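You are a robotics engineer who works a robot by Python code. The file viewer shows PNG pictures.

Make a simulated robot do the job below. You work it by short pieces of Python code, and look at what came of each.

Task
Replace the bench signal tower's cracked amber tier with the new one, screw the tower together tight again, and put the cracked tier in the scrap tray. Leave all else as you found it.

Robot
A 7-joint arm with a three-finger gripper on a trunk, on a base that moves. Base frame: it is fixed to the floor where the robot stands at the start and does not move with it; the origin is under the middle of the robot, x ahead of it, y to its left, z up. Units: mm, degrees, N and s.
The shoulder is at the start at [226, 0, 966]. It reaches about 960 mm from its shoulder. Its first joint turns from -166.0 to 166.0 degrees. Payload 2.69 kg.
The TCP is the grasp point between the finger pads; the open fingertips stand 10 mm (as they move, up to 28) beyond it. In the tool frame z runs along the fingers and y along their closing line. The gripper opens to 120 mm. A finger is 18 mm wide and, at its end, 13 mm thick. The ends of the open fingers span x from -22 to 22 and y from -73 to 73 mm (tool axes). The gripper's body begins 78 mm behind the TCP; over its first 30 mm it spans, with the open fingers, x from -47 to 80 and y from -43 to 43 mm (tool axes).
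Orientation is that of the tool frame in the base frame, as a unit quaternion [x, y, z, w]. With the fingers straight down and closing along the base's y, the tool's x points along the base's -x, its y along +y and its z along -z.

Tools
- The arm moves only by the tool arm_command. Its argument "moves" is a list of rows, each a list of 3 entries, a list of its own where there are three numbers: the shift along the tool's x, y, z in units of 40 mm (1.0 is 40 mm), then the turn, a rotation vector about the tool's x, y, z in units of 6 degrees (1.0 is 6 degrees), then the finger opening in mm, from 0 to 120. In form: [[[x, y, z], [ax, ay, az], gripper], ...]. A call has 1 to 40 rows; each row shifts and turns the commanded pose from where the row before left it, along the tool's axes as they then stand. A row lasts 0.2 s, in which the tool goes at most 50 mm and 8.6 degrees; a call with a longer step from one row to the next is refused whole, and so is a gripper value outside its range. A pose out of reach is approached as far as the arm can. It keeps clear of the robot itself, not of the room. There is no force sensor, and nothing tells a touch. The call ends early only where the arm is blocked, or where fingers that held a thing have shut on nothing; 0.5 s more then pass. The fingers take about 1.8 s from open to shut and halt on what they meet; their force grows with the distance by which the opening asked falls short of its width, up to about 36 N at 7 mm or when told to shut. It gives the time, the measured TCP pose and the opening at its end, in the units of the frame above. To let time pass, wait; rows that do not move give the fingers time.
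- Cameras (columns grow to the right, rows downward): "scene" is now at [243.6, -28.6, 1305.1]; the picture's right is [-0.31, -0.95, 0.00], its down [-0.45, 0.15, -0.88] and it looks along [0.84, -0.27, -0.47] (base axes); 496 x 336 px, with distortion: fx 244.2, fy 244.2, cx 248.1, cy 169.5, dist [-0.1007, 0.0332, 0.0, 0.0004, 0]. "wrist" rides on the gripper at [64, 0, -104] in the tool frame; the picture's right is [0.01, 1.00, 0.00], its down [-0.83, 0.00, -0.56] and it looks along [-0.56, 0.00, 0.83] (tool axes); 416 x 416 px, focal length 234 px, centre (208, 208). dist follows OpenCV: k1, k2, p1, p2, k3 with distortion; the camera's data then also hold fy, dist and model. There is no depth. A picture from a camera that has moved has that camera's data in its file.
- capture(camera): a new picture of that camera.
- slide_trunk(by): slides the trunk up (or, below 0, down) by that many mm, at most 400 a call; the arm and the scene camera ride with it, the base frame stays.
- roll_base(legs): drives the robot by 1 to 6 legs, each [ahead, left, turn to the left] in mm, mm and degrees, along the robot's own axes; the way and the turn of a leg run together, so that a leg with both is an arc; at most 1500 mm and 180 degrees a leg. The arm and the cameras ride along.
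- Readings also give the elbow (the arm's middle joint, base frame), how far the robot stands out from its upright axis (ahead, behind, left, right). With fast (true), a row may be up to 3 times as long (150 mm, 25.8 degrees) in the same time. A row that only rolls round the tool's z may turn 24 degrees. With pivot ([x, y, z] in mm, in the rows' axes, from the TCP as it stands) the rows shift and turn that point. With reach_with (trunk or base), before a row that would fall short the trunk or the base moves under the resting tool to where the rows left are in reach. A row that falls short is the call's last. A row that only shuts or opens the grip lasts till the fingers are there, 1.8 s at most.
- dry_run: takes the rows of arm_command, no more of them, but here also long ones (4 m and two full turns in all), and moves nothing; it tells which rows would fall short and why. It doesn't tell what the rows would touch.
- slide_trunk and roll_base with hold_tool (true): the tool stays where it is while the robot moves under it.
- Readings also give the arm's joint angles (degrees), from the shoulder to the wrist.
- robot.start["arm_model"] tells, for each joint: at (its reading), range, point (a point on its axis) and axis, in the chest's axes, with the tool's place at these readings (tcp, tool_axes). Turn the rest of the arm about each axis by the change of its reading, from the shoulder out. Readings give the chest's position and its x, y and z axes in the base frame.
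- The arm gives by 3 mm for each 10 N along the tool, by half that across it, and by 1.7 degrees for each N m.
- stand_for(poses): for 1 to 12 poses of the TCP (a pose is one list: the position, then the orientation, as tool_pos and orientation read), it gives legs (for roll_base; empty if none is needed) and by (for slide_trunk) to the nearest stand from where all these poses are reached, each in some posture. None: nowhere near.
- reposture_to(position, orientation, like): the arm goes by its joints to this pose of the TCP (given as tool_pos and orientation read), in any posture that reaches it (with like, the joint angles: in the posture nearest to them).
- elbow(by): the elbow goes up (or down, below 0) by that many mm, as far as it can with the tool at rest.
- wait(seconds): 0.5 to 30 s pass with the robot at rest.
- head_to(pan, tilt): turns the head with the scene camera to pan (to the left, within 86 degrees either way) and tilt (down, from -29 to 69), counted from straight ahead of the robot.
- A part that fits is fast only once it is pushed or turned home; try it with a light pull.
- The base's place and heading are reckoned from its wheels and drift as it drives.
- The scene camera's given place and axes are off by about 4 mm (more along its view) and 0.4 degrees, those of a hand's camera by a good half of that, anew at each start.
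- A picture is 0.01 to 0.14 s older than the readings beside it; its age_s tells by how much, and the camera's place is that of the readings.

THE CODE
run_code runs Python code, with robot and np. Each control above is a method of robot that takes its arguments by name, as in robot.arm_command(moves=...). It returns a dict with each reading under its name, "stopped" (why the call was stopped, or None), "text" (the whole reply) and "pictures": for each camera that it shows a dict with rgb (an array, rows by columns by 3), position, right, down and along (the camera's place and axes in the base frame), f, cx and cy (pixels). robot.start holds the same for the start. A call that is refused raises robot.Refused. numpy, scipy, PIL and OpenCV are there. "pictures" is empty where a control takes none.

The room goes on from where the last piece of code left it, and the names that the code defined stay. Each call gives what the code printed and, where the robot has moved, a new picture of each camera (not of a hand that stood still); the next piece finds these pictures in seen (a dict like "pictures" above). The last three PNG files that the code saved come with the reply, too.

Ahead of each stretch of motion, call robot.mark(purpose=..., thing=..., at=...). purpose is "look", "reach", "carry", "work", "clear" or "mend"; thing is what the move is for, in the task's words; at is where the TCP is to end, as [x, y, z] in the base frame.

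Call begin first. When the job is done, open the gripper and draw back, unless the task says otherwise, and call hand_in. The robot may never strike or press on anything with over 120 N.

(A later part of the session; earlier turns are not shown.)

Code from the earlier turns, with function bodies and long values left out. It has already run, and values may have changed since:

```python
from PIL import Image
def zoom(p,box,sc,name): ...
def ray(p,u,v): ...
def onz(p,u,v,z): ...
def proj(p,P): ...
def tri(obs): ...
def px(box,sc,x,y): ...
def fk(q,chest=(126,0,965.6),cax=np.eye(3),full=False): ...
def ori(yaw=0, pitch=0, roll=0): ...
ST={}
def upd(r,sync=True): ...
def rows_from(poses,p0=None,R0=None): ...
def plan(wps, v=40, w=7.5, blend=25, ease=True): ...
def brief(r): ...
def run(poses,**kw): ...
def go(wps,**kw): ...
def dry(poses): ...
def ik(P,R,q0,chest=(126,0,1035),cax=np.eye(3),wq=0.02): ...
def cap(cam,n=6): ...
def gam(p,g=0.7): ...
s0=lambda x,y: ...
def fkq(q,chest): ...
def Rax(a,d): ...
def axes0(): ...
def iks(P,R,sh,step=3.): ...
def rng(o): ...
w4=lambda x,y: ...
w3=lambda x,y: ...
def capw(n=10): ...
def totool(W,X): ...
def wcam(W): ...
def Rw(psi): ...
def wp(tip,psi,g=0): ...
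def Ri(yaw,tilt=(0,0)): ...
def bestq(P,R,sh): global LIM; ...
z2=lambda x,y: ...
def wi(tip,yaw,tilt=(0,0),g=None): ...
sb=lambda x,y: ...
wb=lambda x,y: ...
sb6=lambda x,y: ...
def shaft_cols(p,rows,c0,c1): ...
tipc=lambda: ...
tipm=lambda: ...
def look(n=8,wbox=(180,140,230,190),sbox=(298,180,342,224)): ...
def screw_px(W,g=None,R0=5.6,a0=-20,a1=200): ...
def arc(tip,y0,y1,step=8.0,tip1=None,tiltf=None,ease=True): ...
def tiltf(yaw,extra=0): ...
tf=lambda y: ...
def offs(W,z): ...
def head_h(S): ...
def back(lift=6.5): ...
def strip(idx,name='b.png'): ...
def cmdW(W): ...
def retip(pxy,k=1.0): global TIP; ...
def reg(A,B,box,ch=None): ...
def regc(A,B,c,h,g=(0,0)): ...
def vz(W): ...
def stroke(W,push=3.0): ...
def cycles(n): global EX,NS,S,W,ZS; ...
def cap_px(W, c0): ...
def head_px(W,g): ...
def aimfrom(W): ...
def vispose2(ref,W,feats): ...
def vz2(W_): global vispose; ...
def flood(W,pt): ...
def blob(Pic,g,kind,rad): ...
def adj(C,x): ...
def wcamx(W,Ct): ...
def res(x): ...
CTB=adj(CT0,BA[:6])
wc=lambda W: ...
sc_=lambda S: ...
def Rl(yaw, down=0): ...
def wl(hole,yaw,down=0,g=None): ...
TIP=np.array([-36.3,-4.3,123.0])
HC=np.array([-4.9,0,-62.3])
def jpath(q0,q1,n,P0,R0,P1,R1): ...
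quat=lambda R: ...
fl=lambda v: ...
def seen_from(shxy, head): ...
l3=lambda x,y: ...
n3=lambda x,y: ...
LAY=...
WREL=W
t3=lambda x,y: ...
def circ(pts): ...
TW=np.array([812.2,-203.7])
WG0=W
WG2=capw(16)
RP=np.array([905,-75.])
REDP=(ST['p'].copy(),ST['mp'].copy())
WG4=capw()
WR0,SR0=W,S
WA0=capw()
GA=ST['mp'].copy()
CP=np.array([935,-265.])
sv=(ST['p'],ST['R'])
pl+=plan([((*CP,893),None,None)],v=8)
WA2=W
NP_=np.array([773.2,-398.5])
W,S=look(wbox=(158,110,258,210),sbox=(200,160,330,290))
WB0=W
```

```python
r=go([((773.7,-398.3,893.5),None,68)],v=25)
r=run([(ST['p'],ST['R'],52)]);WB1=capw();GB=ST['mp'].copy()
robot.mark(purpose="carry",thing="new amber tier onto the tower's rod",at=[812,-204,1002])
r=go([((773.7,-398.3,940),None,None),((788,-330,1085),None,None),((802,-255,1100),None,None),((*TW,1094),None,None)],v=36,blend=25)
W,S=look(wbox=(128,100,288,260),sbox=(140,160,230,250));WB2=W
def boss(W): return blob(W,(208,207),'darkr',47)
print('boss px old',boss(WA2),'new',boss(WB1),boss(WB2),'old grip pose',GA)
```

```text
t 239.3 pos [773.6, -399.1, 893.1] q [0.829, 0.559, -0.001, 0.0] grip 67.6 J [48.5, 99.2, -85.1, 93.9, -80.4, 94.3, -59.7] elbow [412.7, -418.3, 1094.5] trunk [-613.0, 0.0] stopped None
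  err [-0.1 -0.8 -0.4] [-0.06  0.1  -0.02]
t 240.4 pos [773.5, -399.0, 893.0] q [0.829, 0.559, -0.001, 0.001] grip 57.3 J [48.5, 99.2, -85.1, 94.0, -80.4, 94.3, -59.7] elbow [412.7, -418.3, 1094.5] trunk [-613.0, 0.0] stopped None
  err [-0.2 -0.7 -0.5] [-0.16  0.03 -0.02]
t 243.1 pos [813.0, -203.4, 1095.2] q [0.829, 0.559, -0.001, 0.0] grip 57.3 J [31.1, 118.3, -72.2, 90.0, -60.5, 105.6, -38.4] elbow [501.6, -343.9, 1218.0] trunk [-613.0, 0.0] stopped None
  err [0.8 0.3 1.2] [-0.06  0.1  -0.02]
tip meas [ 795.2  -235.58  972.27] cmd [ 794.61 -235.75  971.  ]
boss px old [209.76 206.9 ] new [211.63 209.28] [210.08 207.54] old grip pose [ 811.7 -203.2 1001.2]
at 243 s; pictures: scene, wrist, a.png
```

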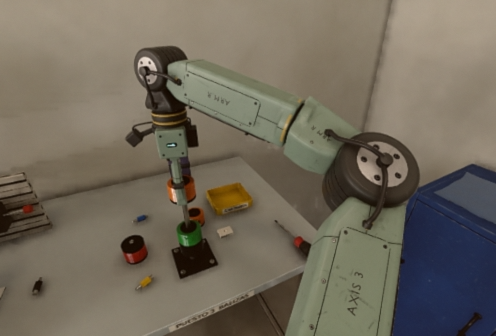

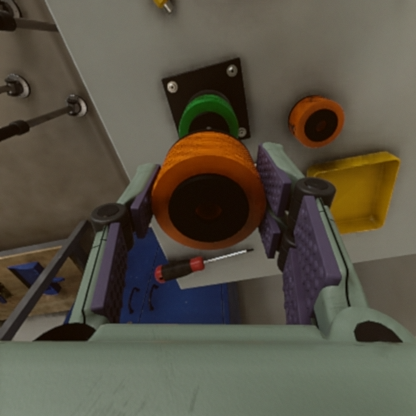

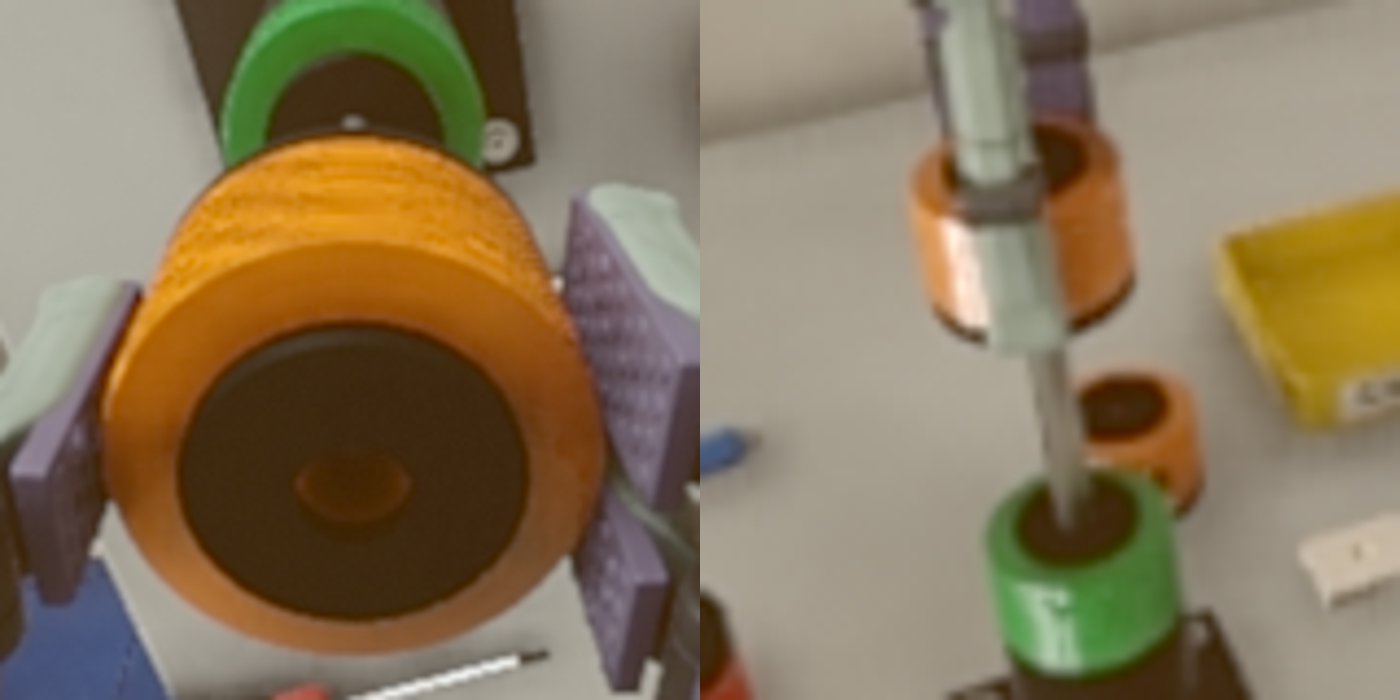

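```python
def intool(pxy,z):
    o,d=ray(CTB,*pxy);return o+d*(z-o[2])/d[2]
bn=intool(boss(WB2),-9.3);print(bn,intool(boss(WA2),-11))
tg=np.array([812.4,-203.5])-(ST['R']@bn)[:2];print(tg)
tg=(tg+[812.0,-202.1])/2
c=(tg-ST['mp'][:2])*0.8;P=ST['p'][:2]+c
r=go([((*P,1088),None,None),((*P,1075),None,None)],v=5,blend=1)
W,S=look(wbox=(128,100,288,260),sbox=(140,160,230,250));print(boss(W))
```

```text
[ 0.79  0.77 -9.3 ] [  2.29   0.59 -11.  ]
[ 811.39 -203.95]
t 244.4 pos [811.3, -202.2, 1074.3] q [0.83, 0.558, -0.001, 0.0] grip 57.3 J [31.8, 116.8, -73.1, 92.5, -61.5, 103.8, -37.7] elbow [495.1, -349.9, 1209.5] trunk [-613.0, 0.0] stopped None
  err [ 0.1  1.2 -0.7] [-0.06  0.09 -0.17]
tip meas [ 793.41 -234.33  951.37] cmd [ 793.57 -235.44  952.  ]
[210.86 207.76]
at 244 s; pictures: scene, wrist, a.png
```

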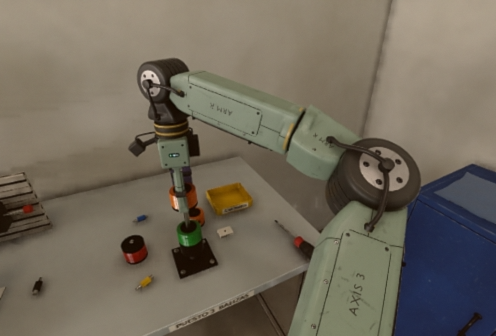

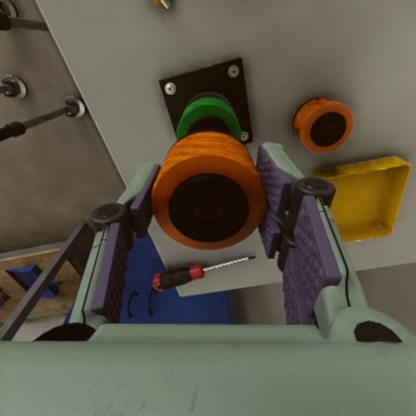

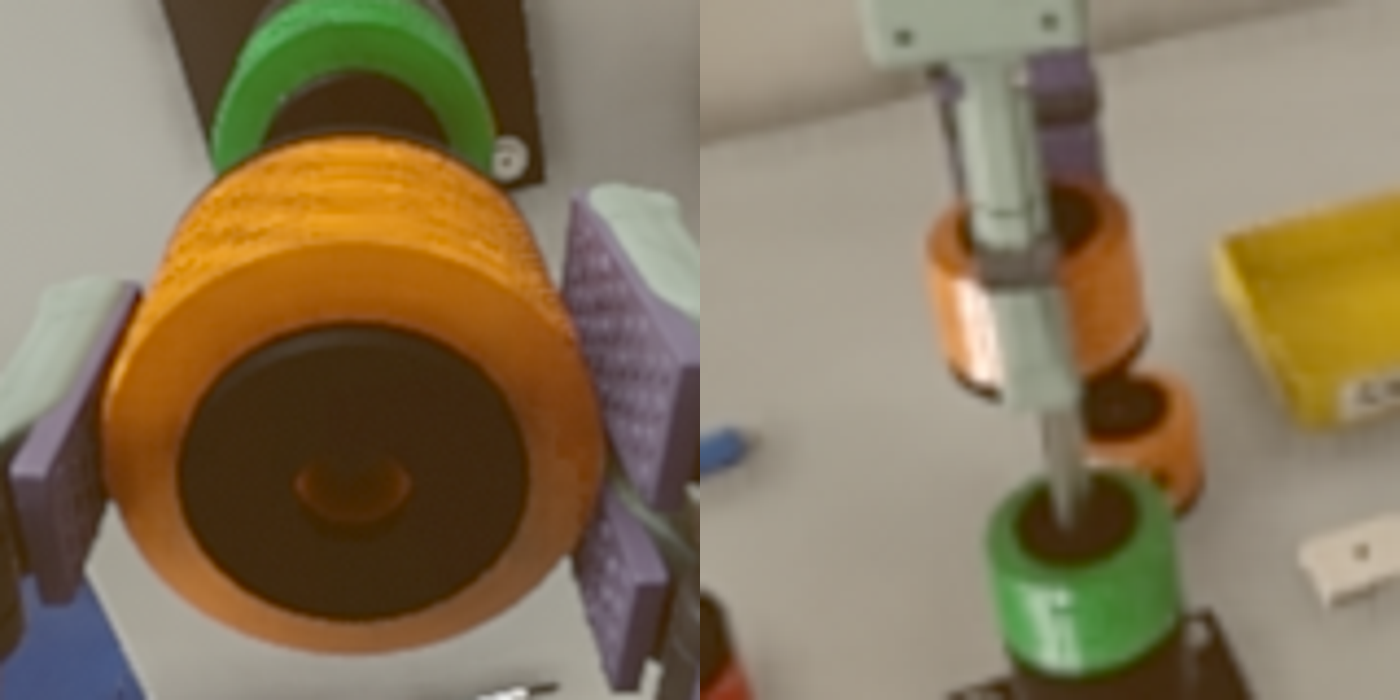

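```python
P=np.array([811.7,-203.4])
pl=plan([((*P,1012),None,None)],v=18)
sv=ST['p'];ST['p']=pl[-1][0];pl+=plan([((*P,1000.5),None,None)],v=5);ST['p']=sv
r=run(pl)
W,S=look(wbox=(128,100,288,260),sbox=(140,180,230,270));WB3=W;print(regc(WB2,W,(208,160),14))
```

```text
t 246.3 pos [812.3, -202.4, 1002.1] q [0.829, 0.559, -0.001, 0.001] grip 57.3 J [33.2, 111.8, -77.6, 99.8, -66.2, 97.7, -35.3] elbow [496.6, -367.1, 1176.6] trunk [-613.0, 0.0] stopped None
  err [0.6 1.  1.6] [-0.16  0.03 -0.02]
tip meas [ 794.64 -234.78  879.2 ] cmd [ 794.11 -235.45  877.5 ]
[0.05 0.11]
at 246 s; pictures: scene, wrist, a.png
```

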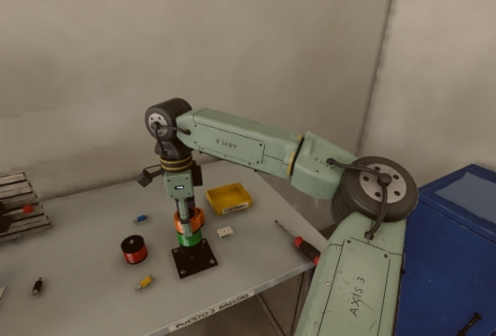

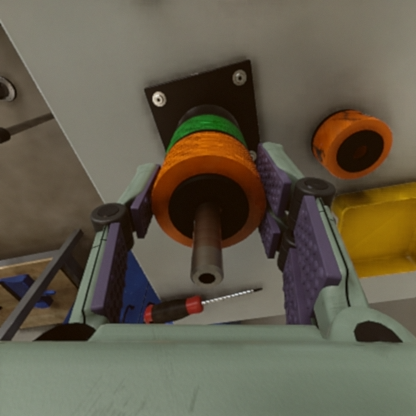

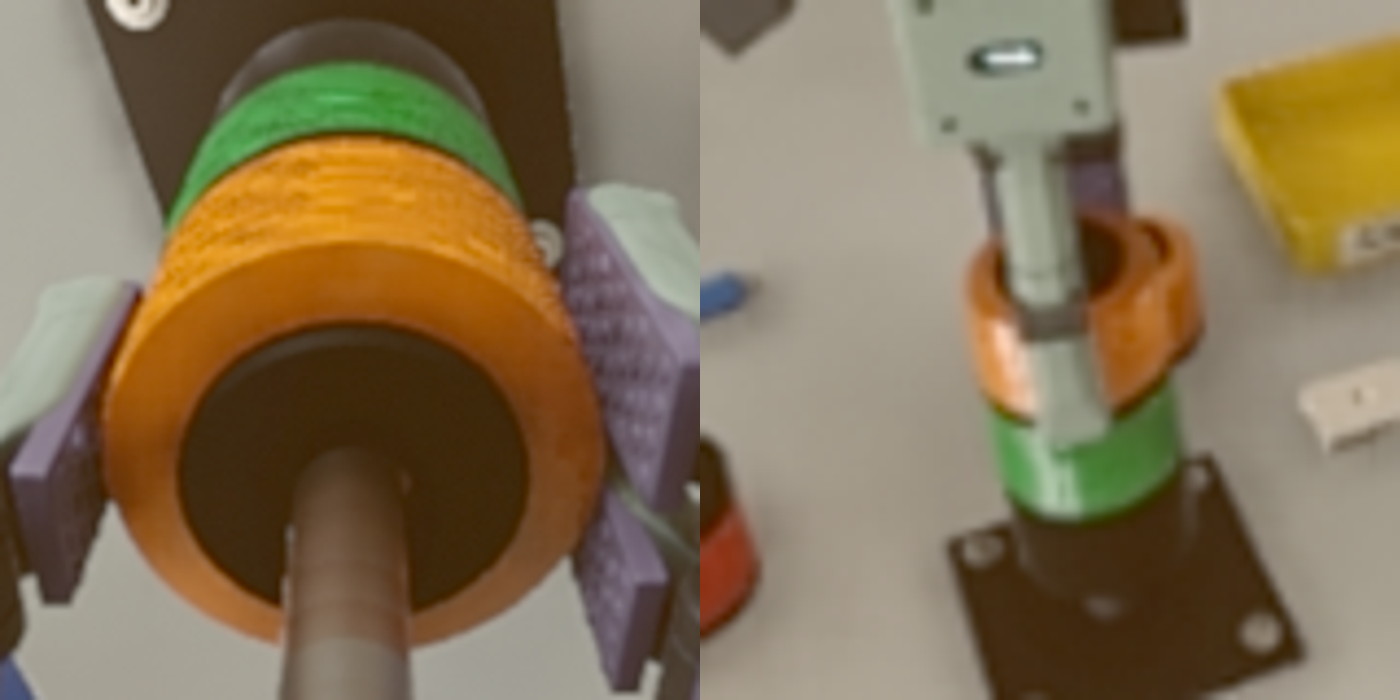

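```python
robot.mark(purpose="clear",thing="new amber tier",at=[812,-204,1080])
r=run([(ST['p'],ST['R'],76)]);WB4=capw()
im=Image.new('RGB',(1280,800))
for k,W_ in enumerate((WA0,WB4)): im.paste(Image.fromarray(gam(W_,0.6)).crop((128,90,288,290)).resize((640,800),Image.BICUBIC),(640*k,0))
im.save('b.png')
robot.mark(purpose="reach",thing="red tier with cap and screw",at=[905,-75,899])
r=go([((*TW,1082),None,80),((890,-96,1070),None,None),((*RP,1020),None,None),((*RP,955),None,None)],v=38,blend=20)
W,S=look(wbox=(148,100,268,220),sbox=(110,160,240,290));WG5=W
sp=blob(W,proj(wc(W),[*RP,915])[0],'bolt',12);print(sp,onz(wc(W),*sp,914.5),REDP)
sp=blob(WG4,(208,220),'bolt',16);print(sp,onz(wc(WG4),*sp,914.5))
```

```text
t 247.1 pos [811.8, -201.8, 1000.2] q [0.829, 0.559, -0.001, 0.001] grip 76.4 J [33.2, 111.6, -77.7, 100.0, -66.4, 97.5, -35.2] elbow [496.9, -369.1, 1175.5] trunk [-613.0, 0.0] stopped None
  err [ 0.1  1.6 -0.3] [-0.16  0.03 -0.02]
t 249.6 pos [904.6, -77.8, 955.7] q [0.83, 0.558, -0.001, 0.001] grip 79.3 J [9.2, 110.1, -87.9, 87.5, -70.0, 92.9, -26.7] elbow [610.3, -288.6, 1160.6] trunk [-613.0, 0.0] stopped None
  err [-0.4 -2.8  0.7] [-0.16  0.03 -0.17]
tip meas [ 886.85 -110.13  832.8 ] cmd [ 887.41 -107.05  832.  ]
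[208.11 165.11] [904.81 -76.98 914.5 ] (array([905., -75., 897.]), array([904.2, -75.4, 898.8]))
[207.68 218.26] [903.71 -76.18 914.5 ]
at 250 s; pictures: scene, wrist, b.png, a.png
```

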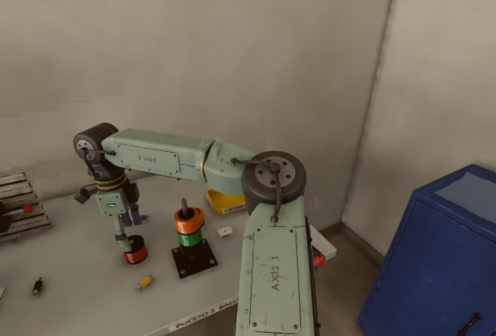

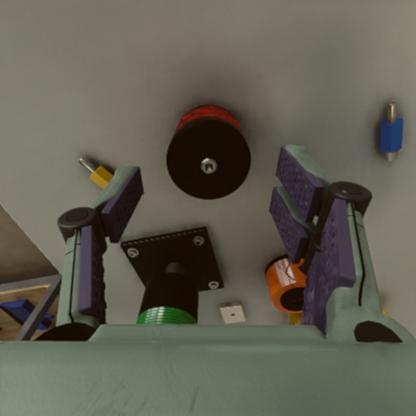

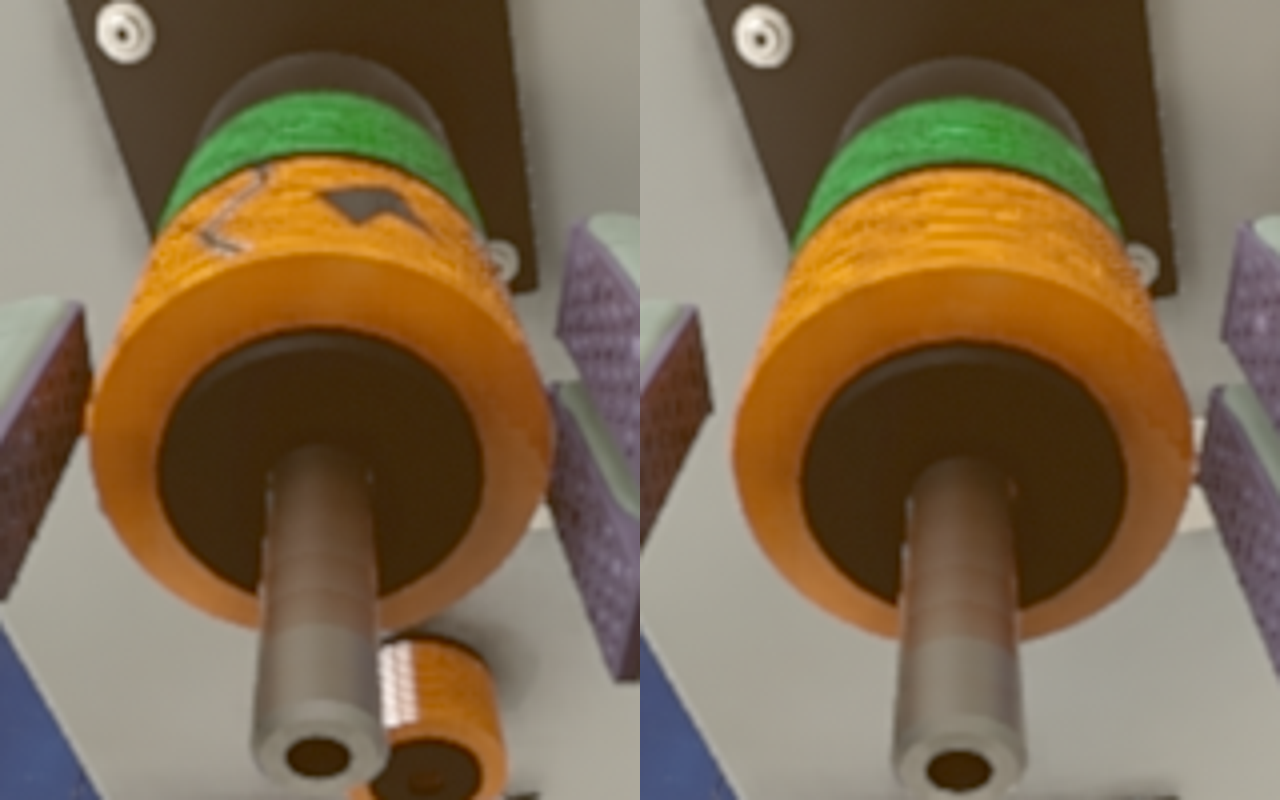

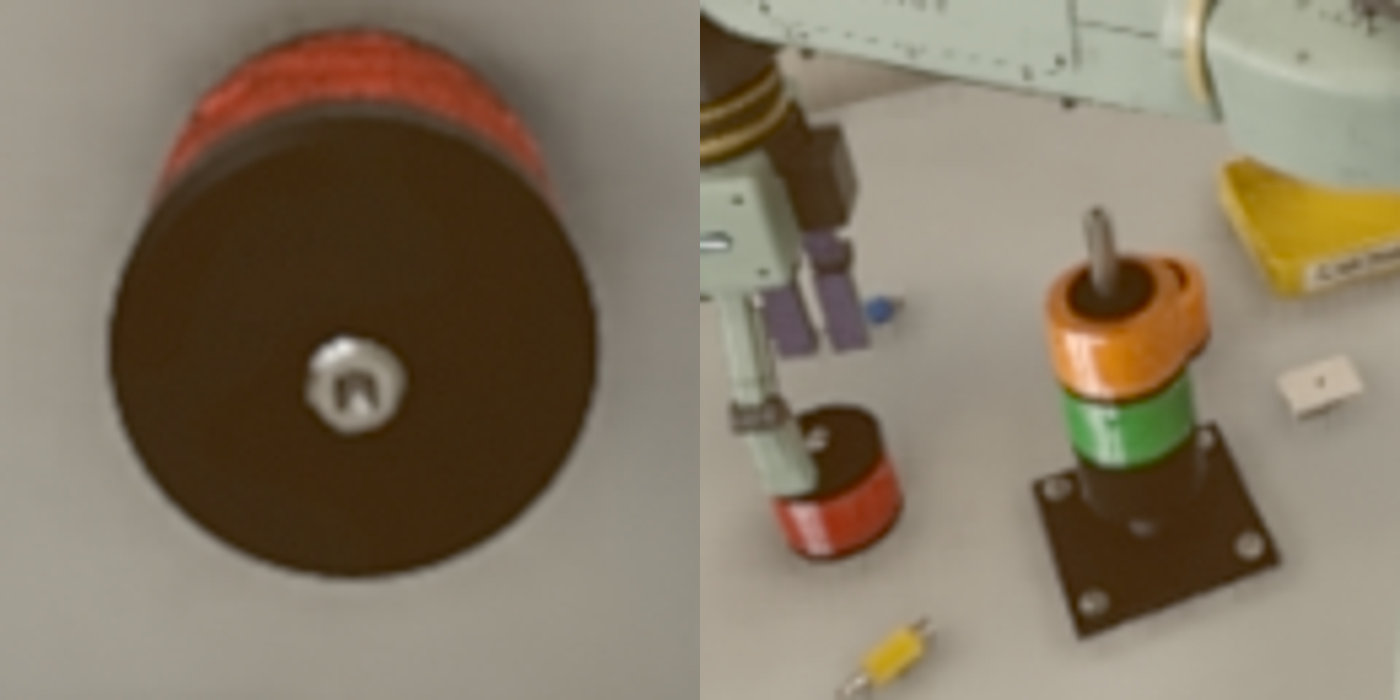

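```python
r=go([((904.7,-74.0,898.3),None,68)],v=25)
r=run([(ST['p'],ST['R'],52)]);WG6=capw();GR=ST['mp'].copy()
robot.mark(purpose="carry",thing="red tier with cap and screw back onto the rod",at=[812,-203,1048])
r=go([((904.7,-74,960),None,None),((895,-88,1085),None,None),((860,-135,1106),None,None),((*TW,1099),None,None)],v=36,blend=25)
W,S=look(wbox=(128,110,288,270),sbox=(140,160,230,250));WG7=W
print(regc(WG2,W,(208,219),16),regc(WG2,W,(207,140),22),regc(WG2,W,(208,250),10))
```

```text
t 250.9 pos [905.8, -74.0, 898.5] q [0.83, 0.558, -0.001, 0.001] grip 67.0 J [9.1, 106.1, -91.7, 90.4, -73.9, 88.3, -25.0] elbow [617.5, -296.3, 1134.4] trunk [-613.0, 0.0] stopped None
  err [1.1 0.  0.2] [-0.16  0.03 -0.17]
t 252.2 pos [906.1, -73.6, 898.6] q [0.83, 0.558, -0.001, 0.001] grip 56.0 J [9.0, 106.1, -91.7, 90.3, -73.9, 88.4, -25.0] elbow [620.8, -293.7, 1134.5] trunk [-613.0, 0.0] stopped None
  err [1.4 0.4 0.3] [-0.16  0.03 -0.17]
t 254.9 pos [814.1, -205.5, 1098.6] q [0.83, 0.558, -0.001, 0.0] grip 56.0 J [30.8, 118.5, -72.1, 88.9, -60.6, 106.3, -38.9] elbow [501.3, -343.1, 1217.5] trunk [-613.0, 0.0] stopped None
  err [ 1.9 -1.8 -0.4] [-0.06  0.09 -0.17]
tip meas [ 796.21 -237.63  975.67] cmd [ 794.61 -235.75  976.  ]
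[-0.54  1.02] [-1.67  0.5 ] [5.56 0.04]
at 255 s; pictures: scene, wrist, a.png
```

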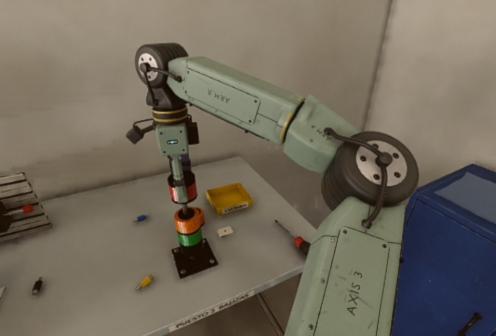

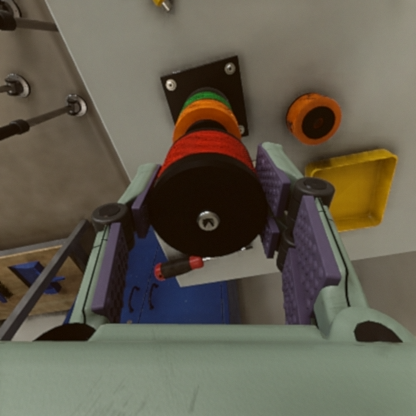

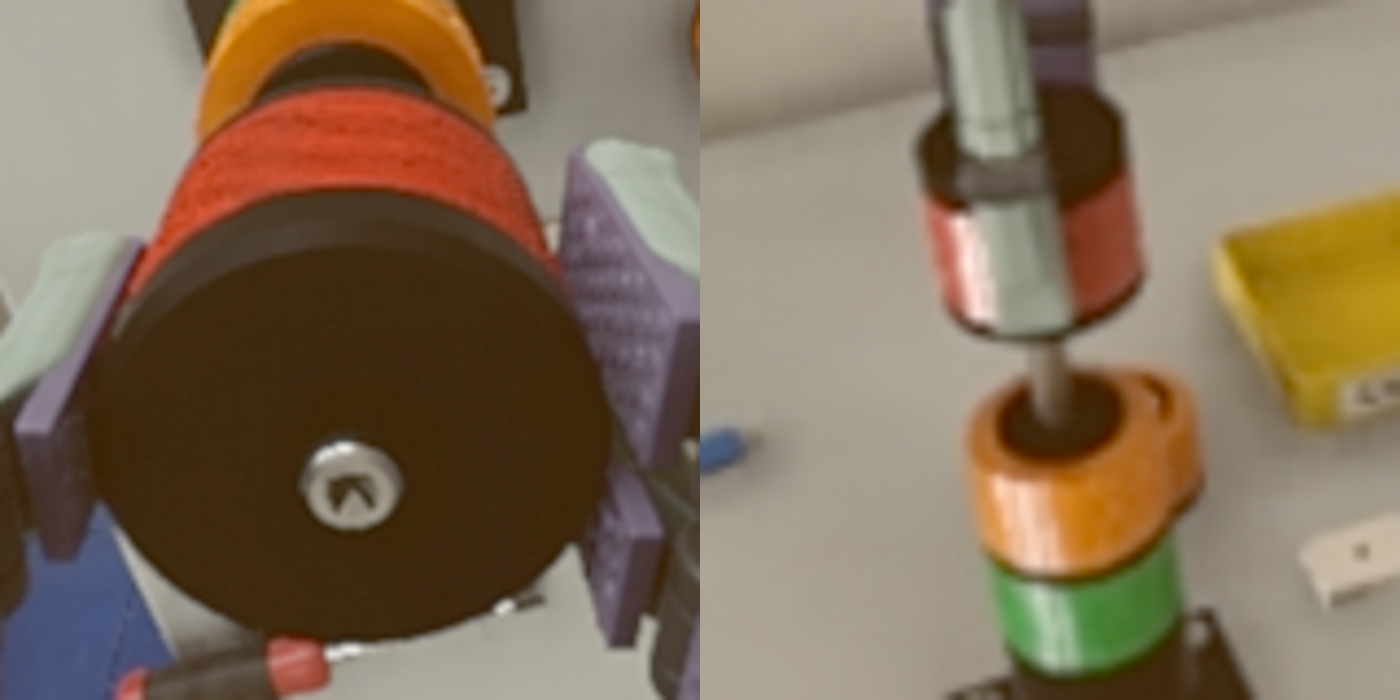

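```python
tg=np.array([812.2,-202.1])
r=go([((811.2,-201.1,1094.5),None,None)],v=4)
e=tg-ST['mp'][:2];print(e)
P=ST['p'][:2]+0.7*e
if np.linalg.norm(e)<2.5:
    r=go([((*P,1091),None,None),((*P,1078),None,None)],v=5,blend=1)
W,S=look(wbox=(128,110,288,270),sbox=(140,160,230,250));print(regc(WG7,W,(208,219),16))
```

```text
t 255.8 pos [811.7, -200.8, 1095.3] q [0.83, 0.558, -0.001, 0.001] grip 56.0 J [31.0, 118.3, -72.1, 89.9, -60.6, 105.8, -38.2] elbow [499.1, -344.0, 1218.0] trunk [-613.0, 0.0] stopped None
  err [0.5 0.3 0.8] [-0.16  0.03 -0.17]
[ 0.5 -1.3]
t 257.1 pos [812.7, -201.3, 1078.5] q [0.83, 0.558, 0.0, 0.0] grip 56.0 J [31.5, 117.1, -72.9, 92.0, -61.4, 104.3, -37.6] elbow [502.2, -346.3, 1211.8] trunk [-613.0, 0.0] stopped None
  err [1.1 0.7 0.5] [-0.    0.   -0.17]
tip meas [ 795.02 -233.29  955.5 ] cmd [ 793.96 -234.06  955.  ]
[ 0.02 -0.03]
at 257 s; pictures: scene, wrist, a.png
```

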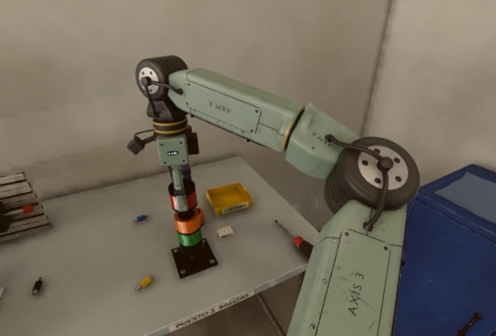

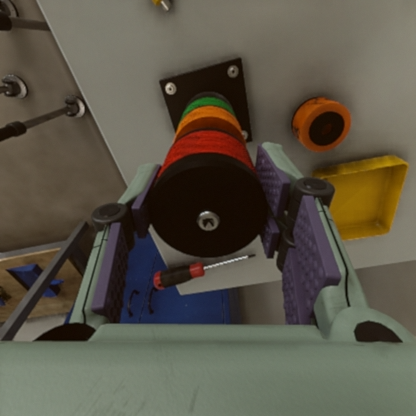

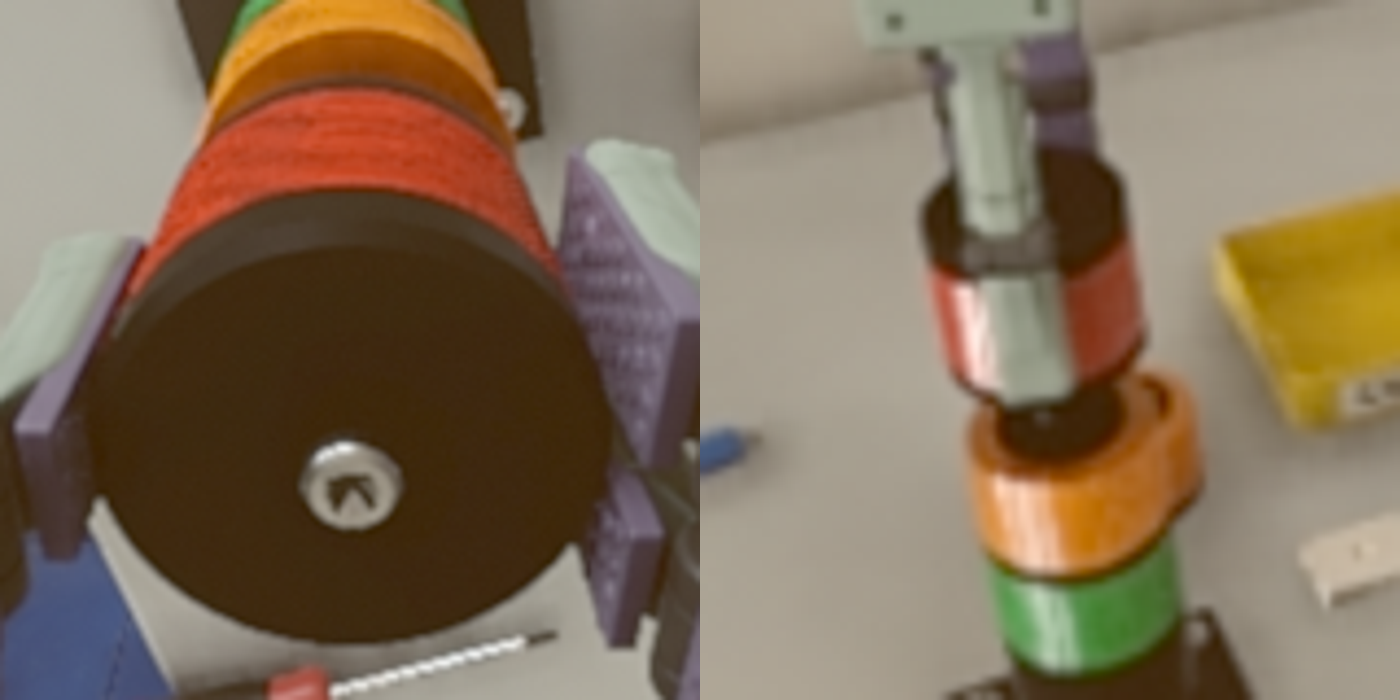

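```python
P=np.array([811.6,-202.6])
pl=plan([((*P,1058),None,None)],v=11)
sv=ST['p'];ST['p']=pl[-1][0];pl+=plan([((*P,1045.5),None,None)],v=3.5);ST['p']=sv
r=run(pl);WG8=capw()
print(regc(WG7,WG8,(208,219),16))
if not r['stopped'] and r['tool_pos'][2]<1049:
    robot.mark(purpose="clear",thing="red tier with cap and screw",at=[812,-203,1110])
    r=run([(ST['p']+[0,0,1],ST['R'],76)])
W,S=look(n=14,wbox=(128,110,288,270),sbox=(140,170,230,260));WG9=W
im=Image.new('RGB',(1440,960))
for k,W_ in enumerate((WG0,WG8,WG9)):
    im.paste(Image.fromarray(gam(W_,0.6)).crop((128,100,288,260)).resize((480,480),Image.BICUBIC),(480*k,0))
    im.paste(Image.fromarray(gam(W_,0.8)).crop((188,204,228,244)).resize((480,480),Image.BICUBIC),(480*k,480))
im.save('b.png')
```

```text
t 258.9 pos [812.4, -201.9, 1049.3] q [0.83, 0.558, -0.001, 0.0] grip 56.0 J [32.2, 114.9, -74.6, 95.3, -63.2, 101.7, -36.6] elbow [500.0, -358.6, 1193.9] trunk [-613.0, 0.0] stopped None
  err [0.8 0.7 3.8] [-0.06  0.09 -0.17]
[-0.31  5.74]
tip meas [ 794.51 -234.03  926.37] cmd [ 794.01 -234.65  922.5 ]
at 259 s; pictures: scene, wrist, a.png, b.png
```

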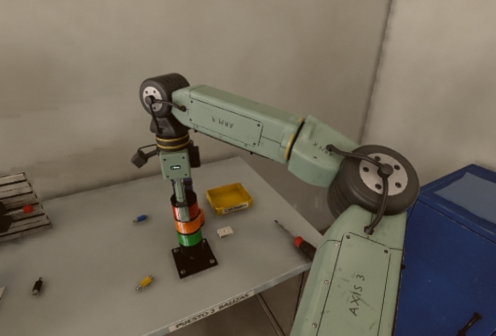

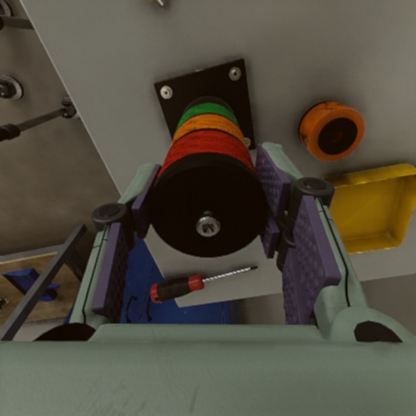

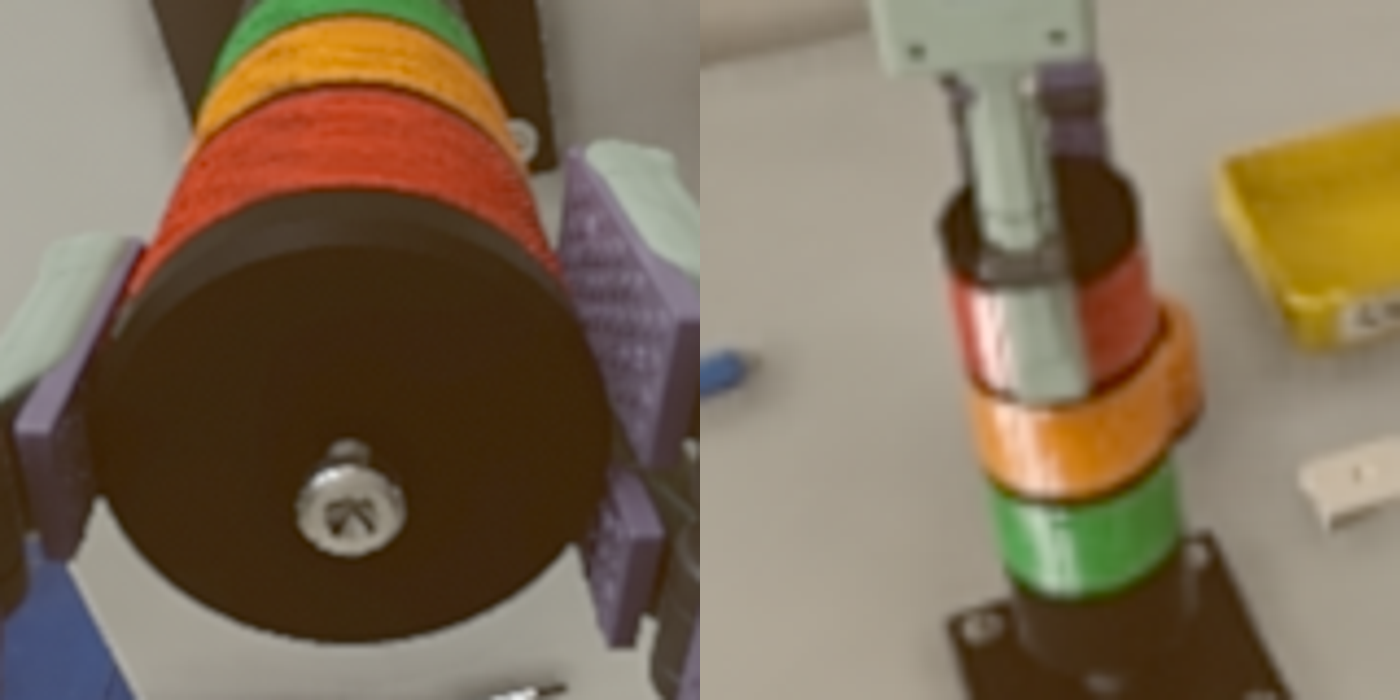

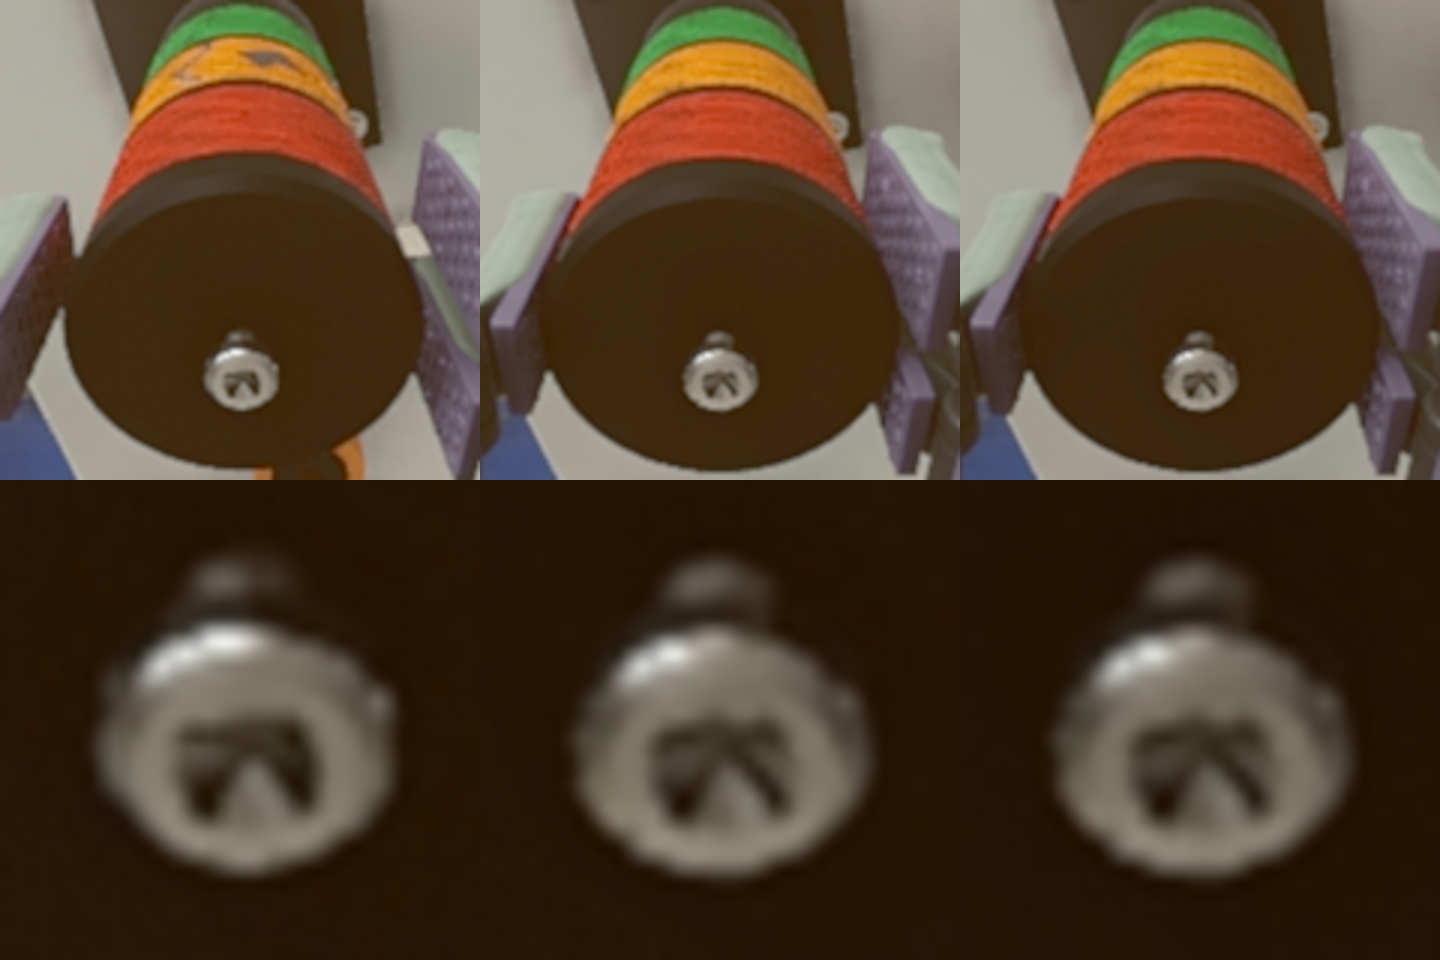

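```python
robot.mark(purpose="clear",thing="red tier with cap and screw",at=[812,-203,1110])
r=run([(ST['p']+[0,0,1.5],ST['R'],76)])
W,S=look(n=14,wbox=(128,110,288,270),sbox=(140,170,230,260));WG9=W
for W_ in (WG0,WG9):
    sp=blob(W_,(207.5,225),'bolt',17);print(sp,onz(wc(W_),*sp,1069),W_['tp'])
zoom(gam(WREL),(128,150,288,330),6,'b.png')
zoom(gam(WB0),(100,180,280,270),6,'c.png')
```

```text
t 259.7 pos [813.0, -201.8, 1046.4] q [0.83, 0.557, 0.0, 0.001] grip 75.6 J [32.3, 114.8, -74.7, 95.6, -63.3, 101.5, -36.5] elbow [500.0, -358.6, 1193.9] trunk [-613.0, 0.0] stopped None
  err [ 1.4  0.8 -0.6] [-0.1  -0.06 -0.27]
tip meas [ 795.4  -233.97  923.43] cmd [ 794.01 -234.65  924.  ]
[207.94 225.24] [ 811.37 -203.17 1069.  ] [ 811.9 -202.7 1047.7]
[207.83 228.19] [ 812.18 -202.9  1069.  ] [ 813.  -201.8 1046.4]
at 260 s; pictures: scene, wrist, a.png, b.png, c.png
```

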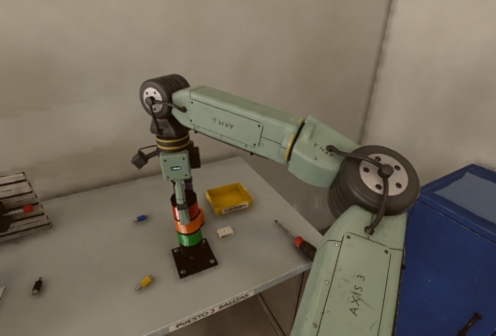

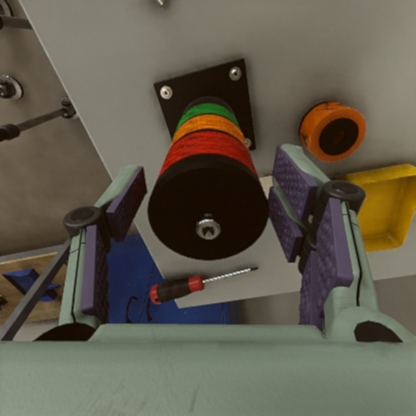

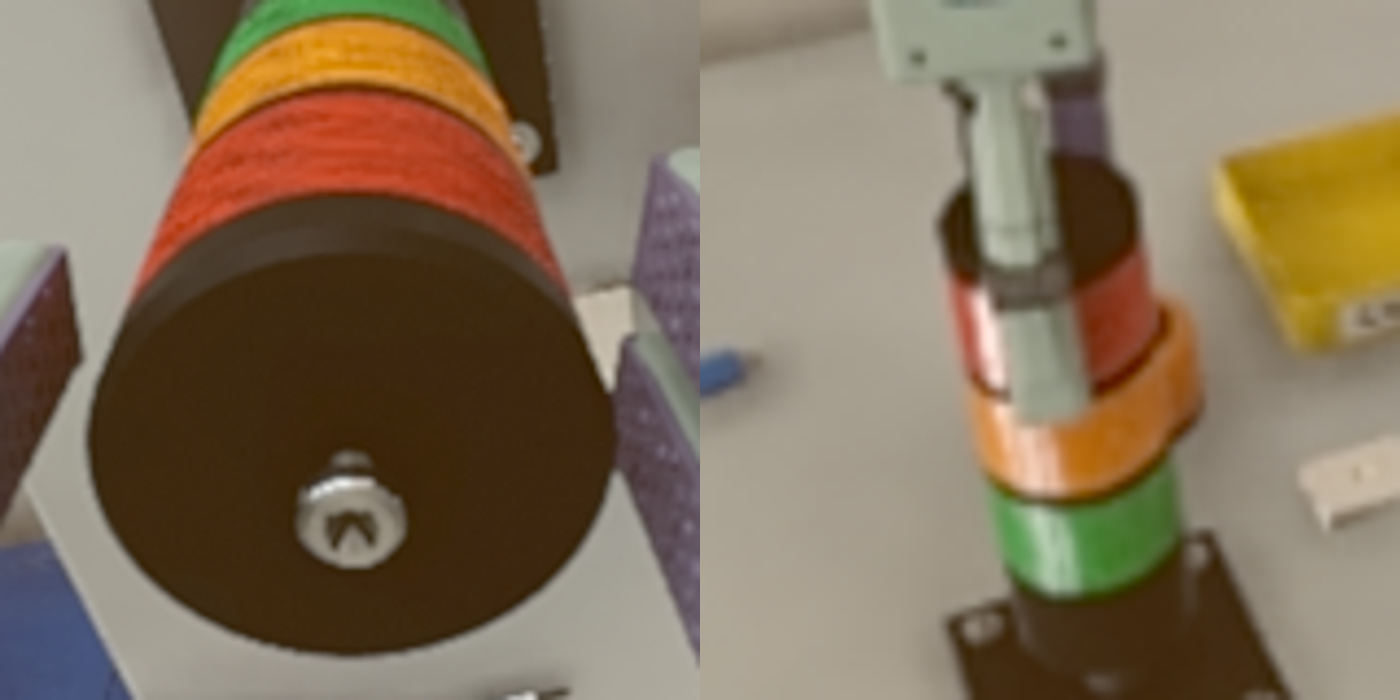

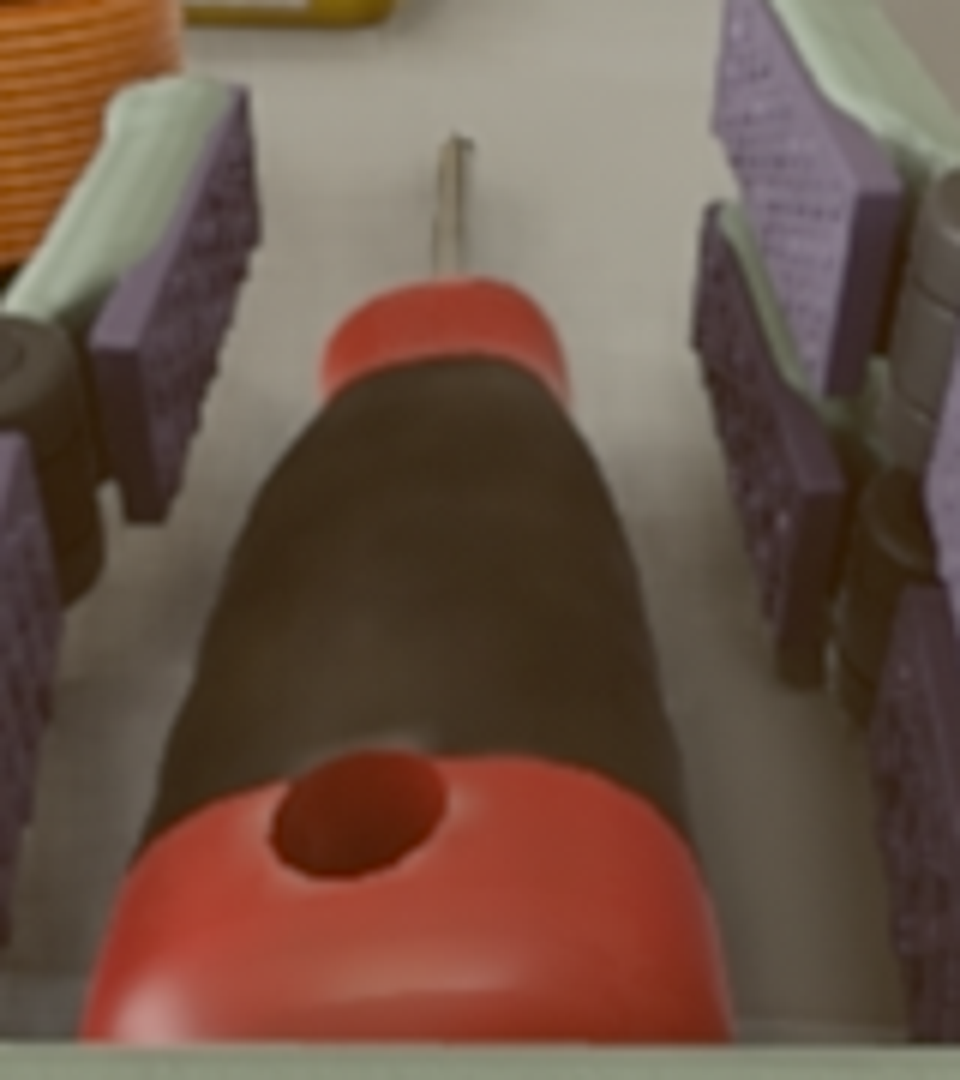

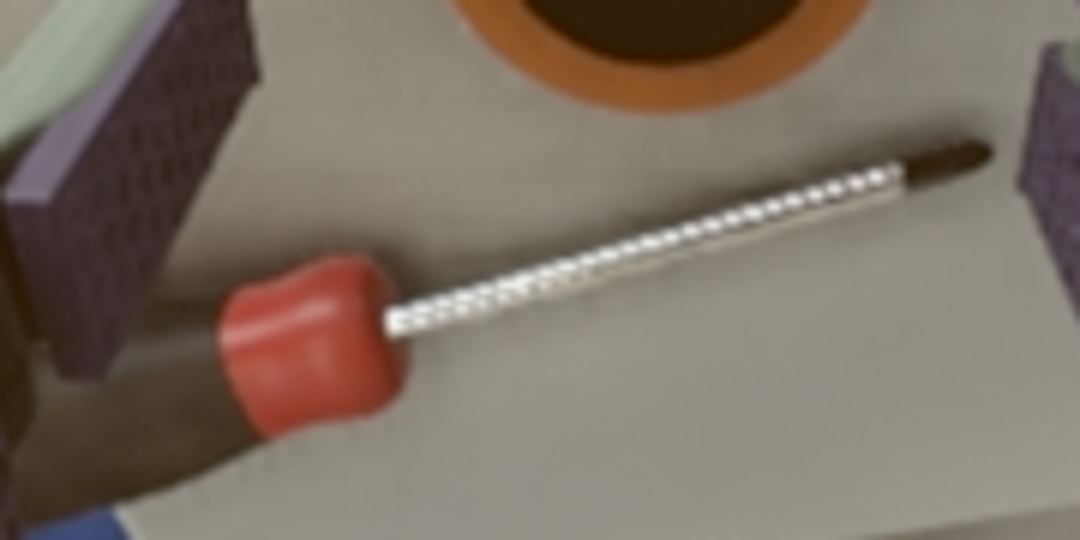

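```python
tipw,e=tri([(wc(WREL),*px((128,150),6,455,138)),(wc(WB0),*px((100,180),6,993,152)),t3(754,726)]);print('tip',tipw,e)
colw,e=tri([(wc(WREL),*px((128,150),6,444,385)),(wc(WB0),*px((100,180),6,352,335))]);print('collar',colw,e)
print('shaft root',onz(wc(WB0),*px((100,180),6,386,325),873))
print('rear',onz(*t3(468,802),878),'hole mouth',onz(wc(WREL),*px((128,150),6,360,815),893))
print('laid hole',LAY[0]+LAY[1]@HC)
```

```text
tip [ 800.39 -469.86  866.37] [array([ 0.3, -0.3]), array([-0.4, -0.5]), array([0.1, 0. ])]
collar [ 692.93 -462.16  872.5 ] [array([ 0.1, -0.1]), array([-0. , -0.1])]
shaft root [ 699.43 -462.08  873.  ]
rear [ 596.58 -453.02  878.  ] hole mouth [ 610.22 -454.16  893.  ]
laid hole [ 612.06 -460.24  877.83]
at 260 s; pictures: none, as the robot has not moved
```

```python
TIP1,HC1=TIP.copy(),HC.copy()
HC=np.array([-7.5,0,-62.]);TIP=np.array([-13,0,126.5]);HW=np.array([611.8,-456.3,877.3])
RG=Rax([0,0,1],-4.1)@Rax([0,1,0],3.3)@Rax([1,0,0],-9)@Rl(0,0);PG=HW-RG@HC;print(PG)
robot.mark(purpose="reach",thing="screwdriver",at=fl(np.round(PG)))
pl=plan([((812,-203,1112),None,76),((795,-270,1118),ori(-128,-6),70),((745,-380,1085),ori(-165,-28),60),(PG+[-10,1,75],RG,54),(PG+[-10,1,35],RG,54)],v=34,w=7.8,blend=22)
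d=dry(pl);print([np.round(x[0]) for x in pl[:8]])
if 'every row' in d['text']:
    r=run(pl)
    W,S=look(wbox=(128,150,288,310),sbox=(250,205,370,325))
    zoom(gam(W),(0,0,416,416),2,'b.png')
    print(proj(wc(W),[tipw,colw,HW]))
```

```text
[ 673.93 -459.29  882.92]
every row is in reach
[array([ 812., -203., 1064.]), array([ 812., -204., 1097.]), array([ 808., -220., 1113.]), array([ 800., -250., 1116.]), array([ 792., -276., 1116.]), array([ 783., -296., 1110.]), array([ 774., -316., 1104.]), array([ 765., -336., 1098.])]
t 264.1 pos [664.3, -456.8, 918.2] q [0.716, 0.035, 0.693, 0.078] grip 53.7 J [107.2, 42.2, -83.6, 124.1, -80.7, 42.2, -51.4] elbow [178.5, -233.7, 773.5] trunk [-613.0, 0.0] stopped None
  err [0.4 1.5 0.3] [-0.24 -0.06  0.22]
tip meas [ 790.01 -466.85  901.89] cmd [ 789.59 -468.76  901.44]
[[204.9  170.92]
 [202.86 229.37]
 [198.88 342.02]]
at 264 s; pictures: scene, wrist, a.png, b.png
```

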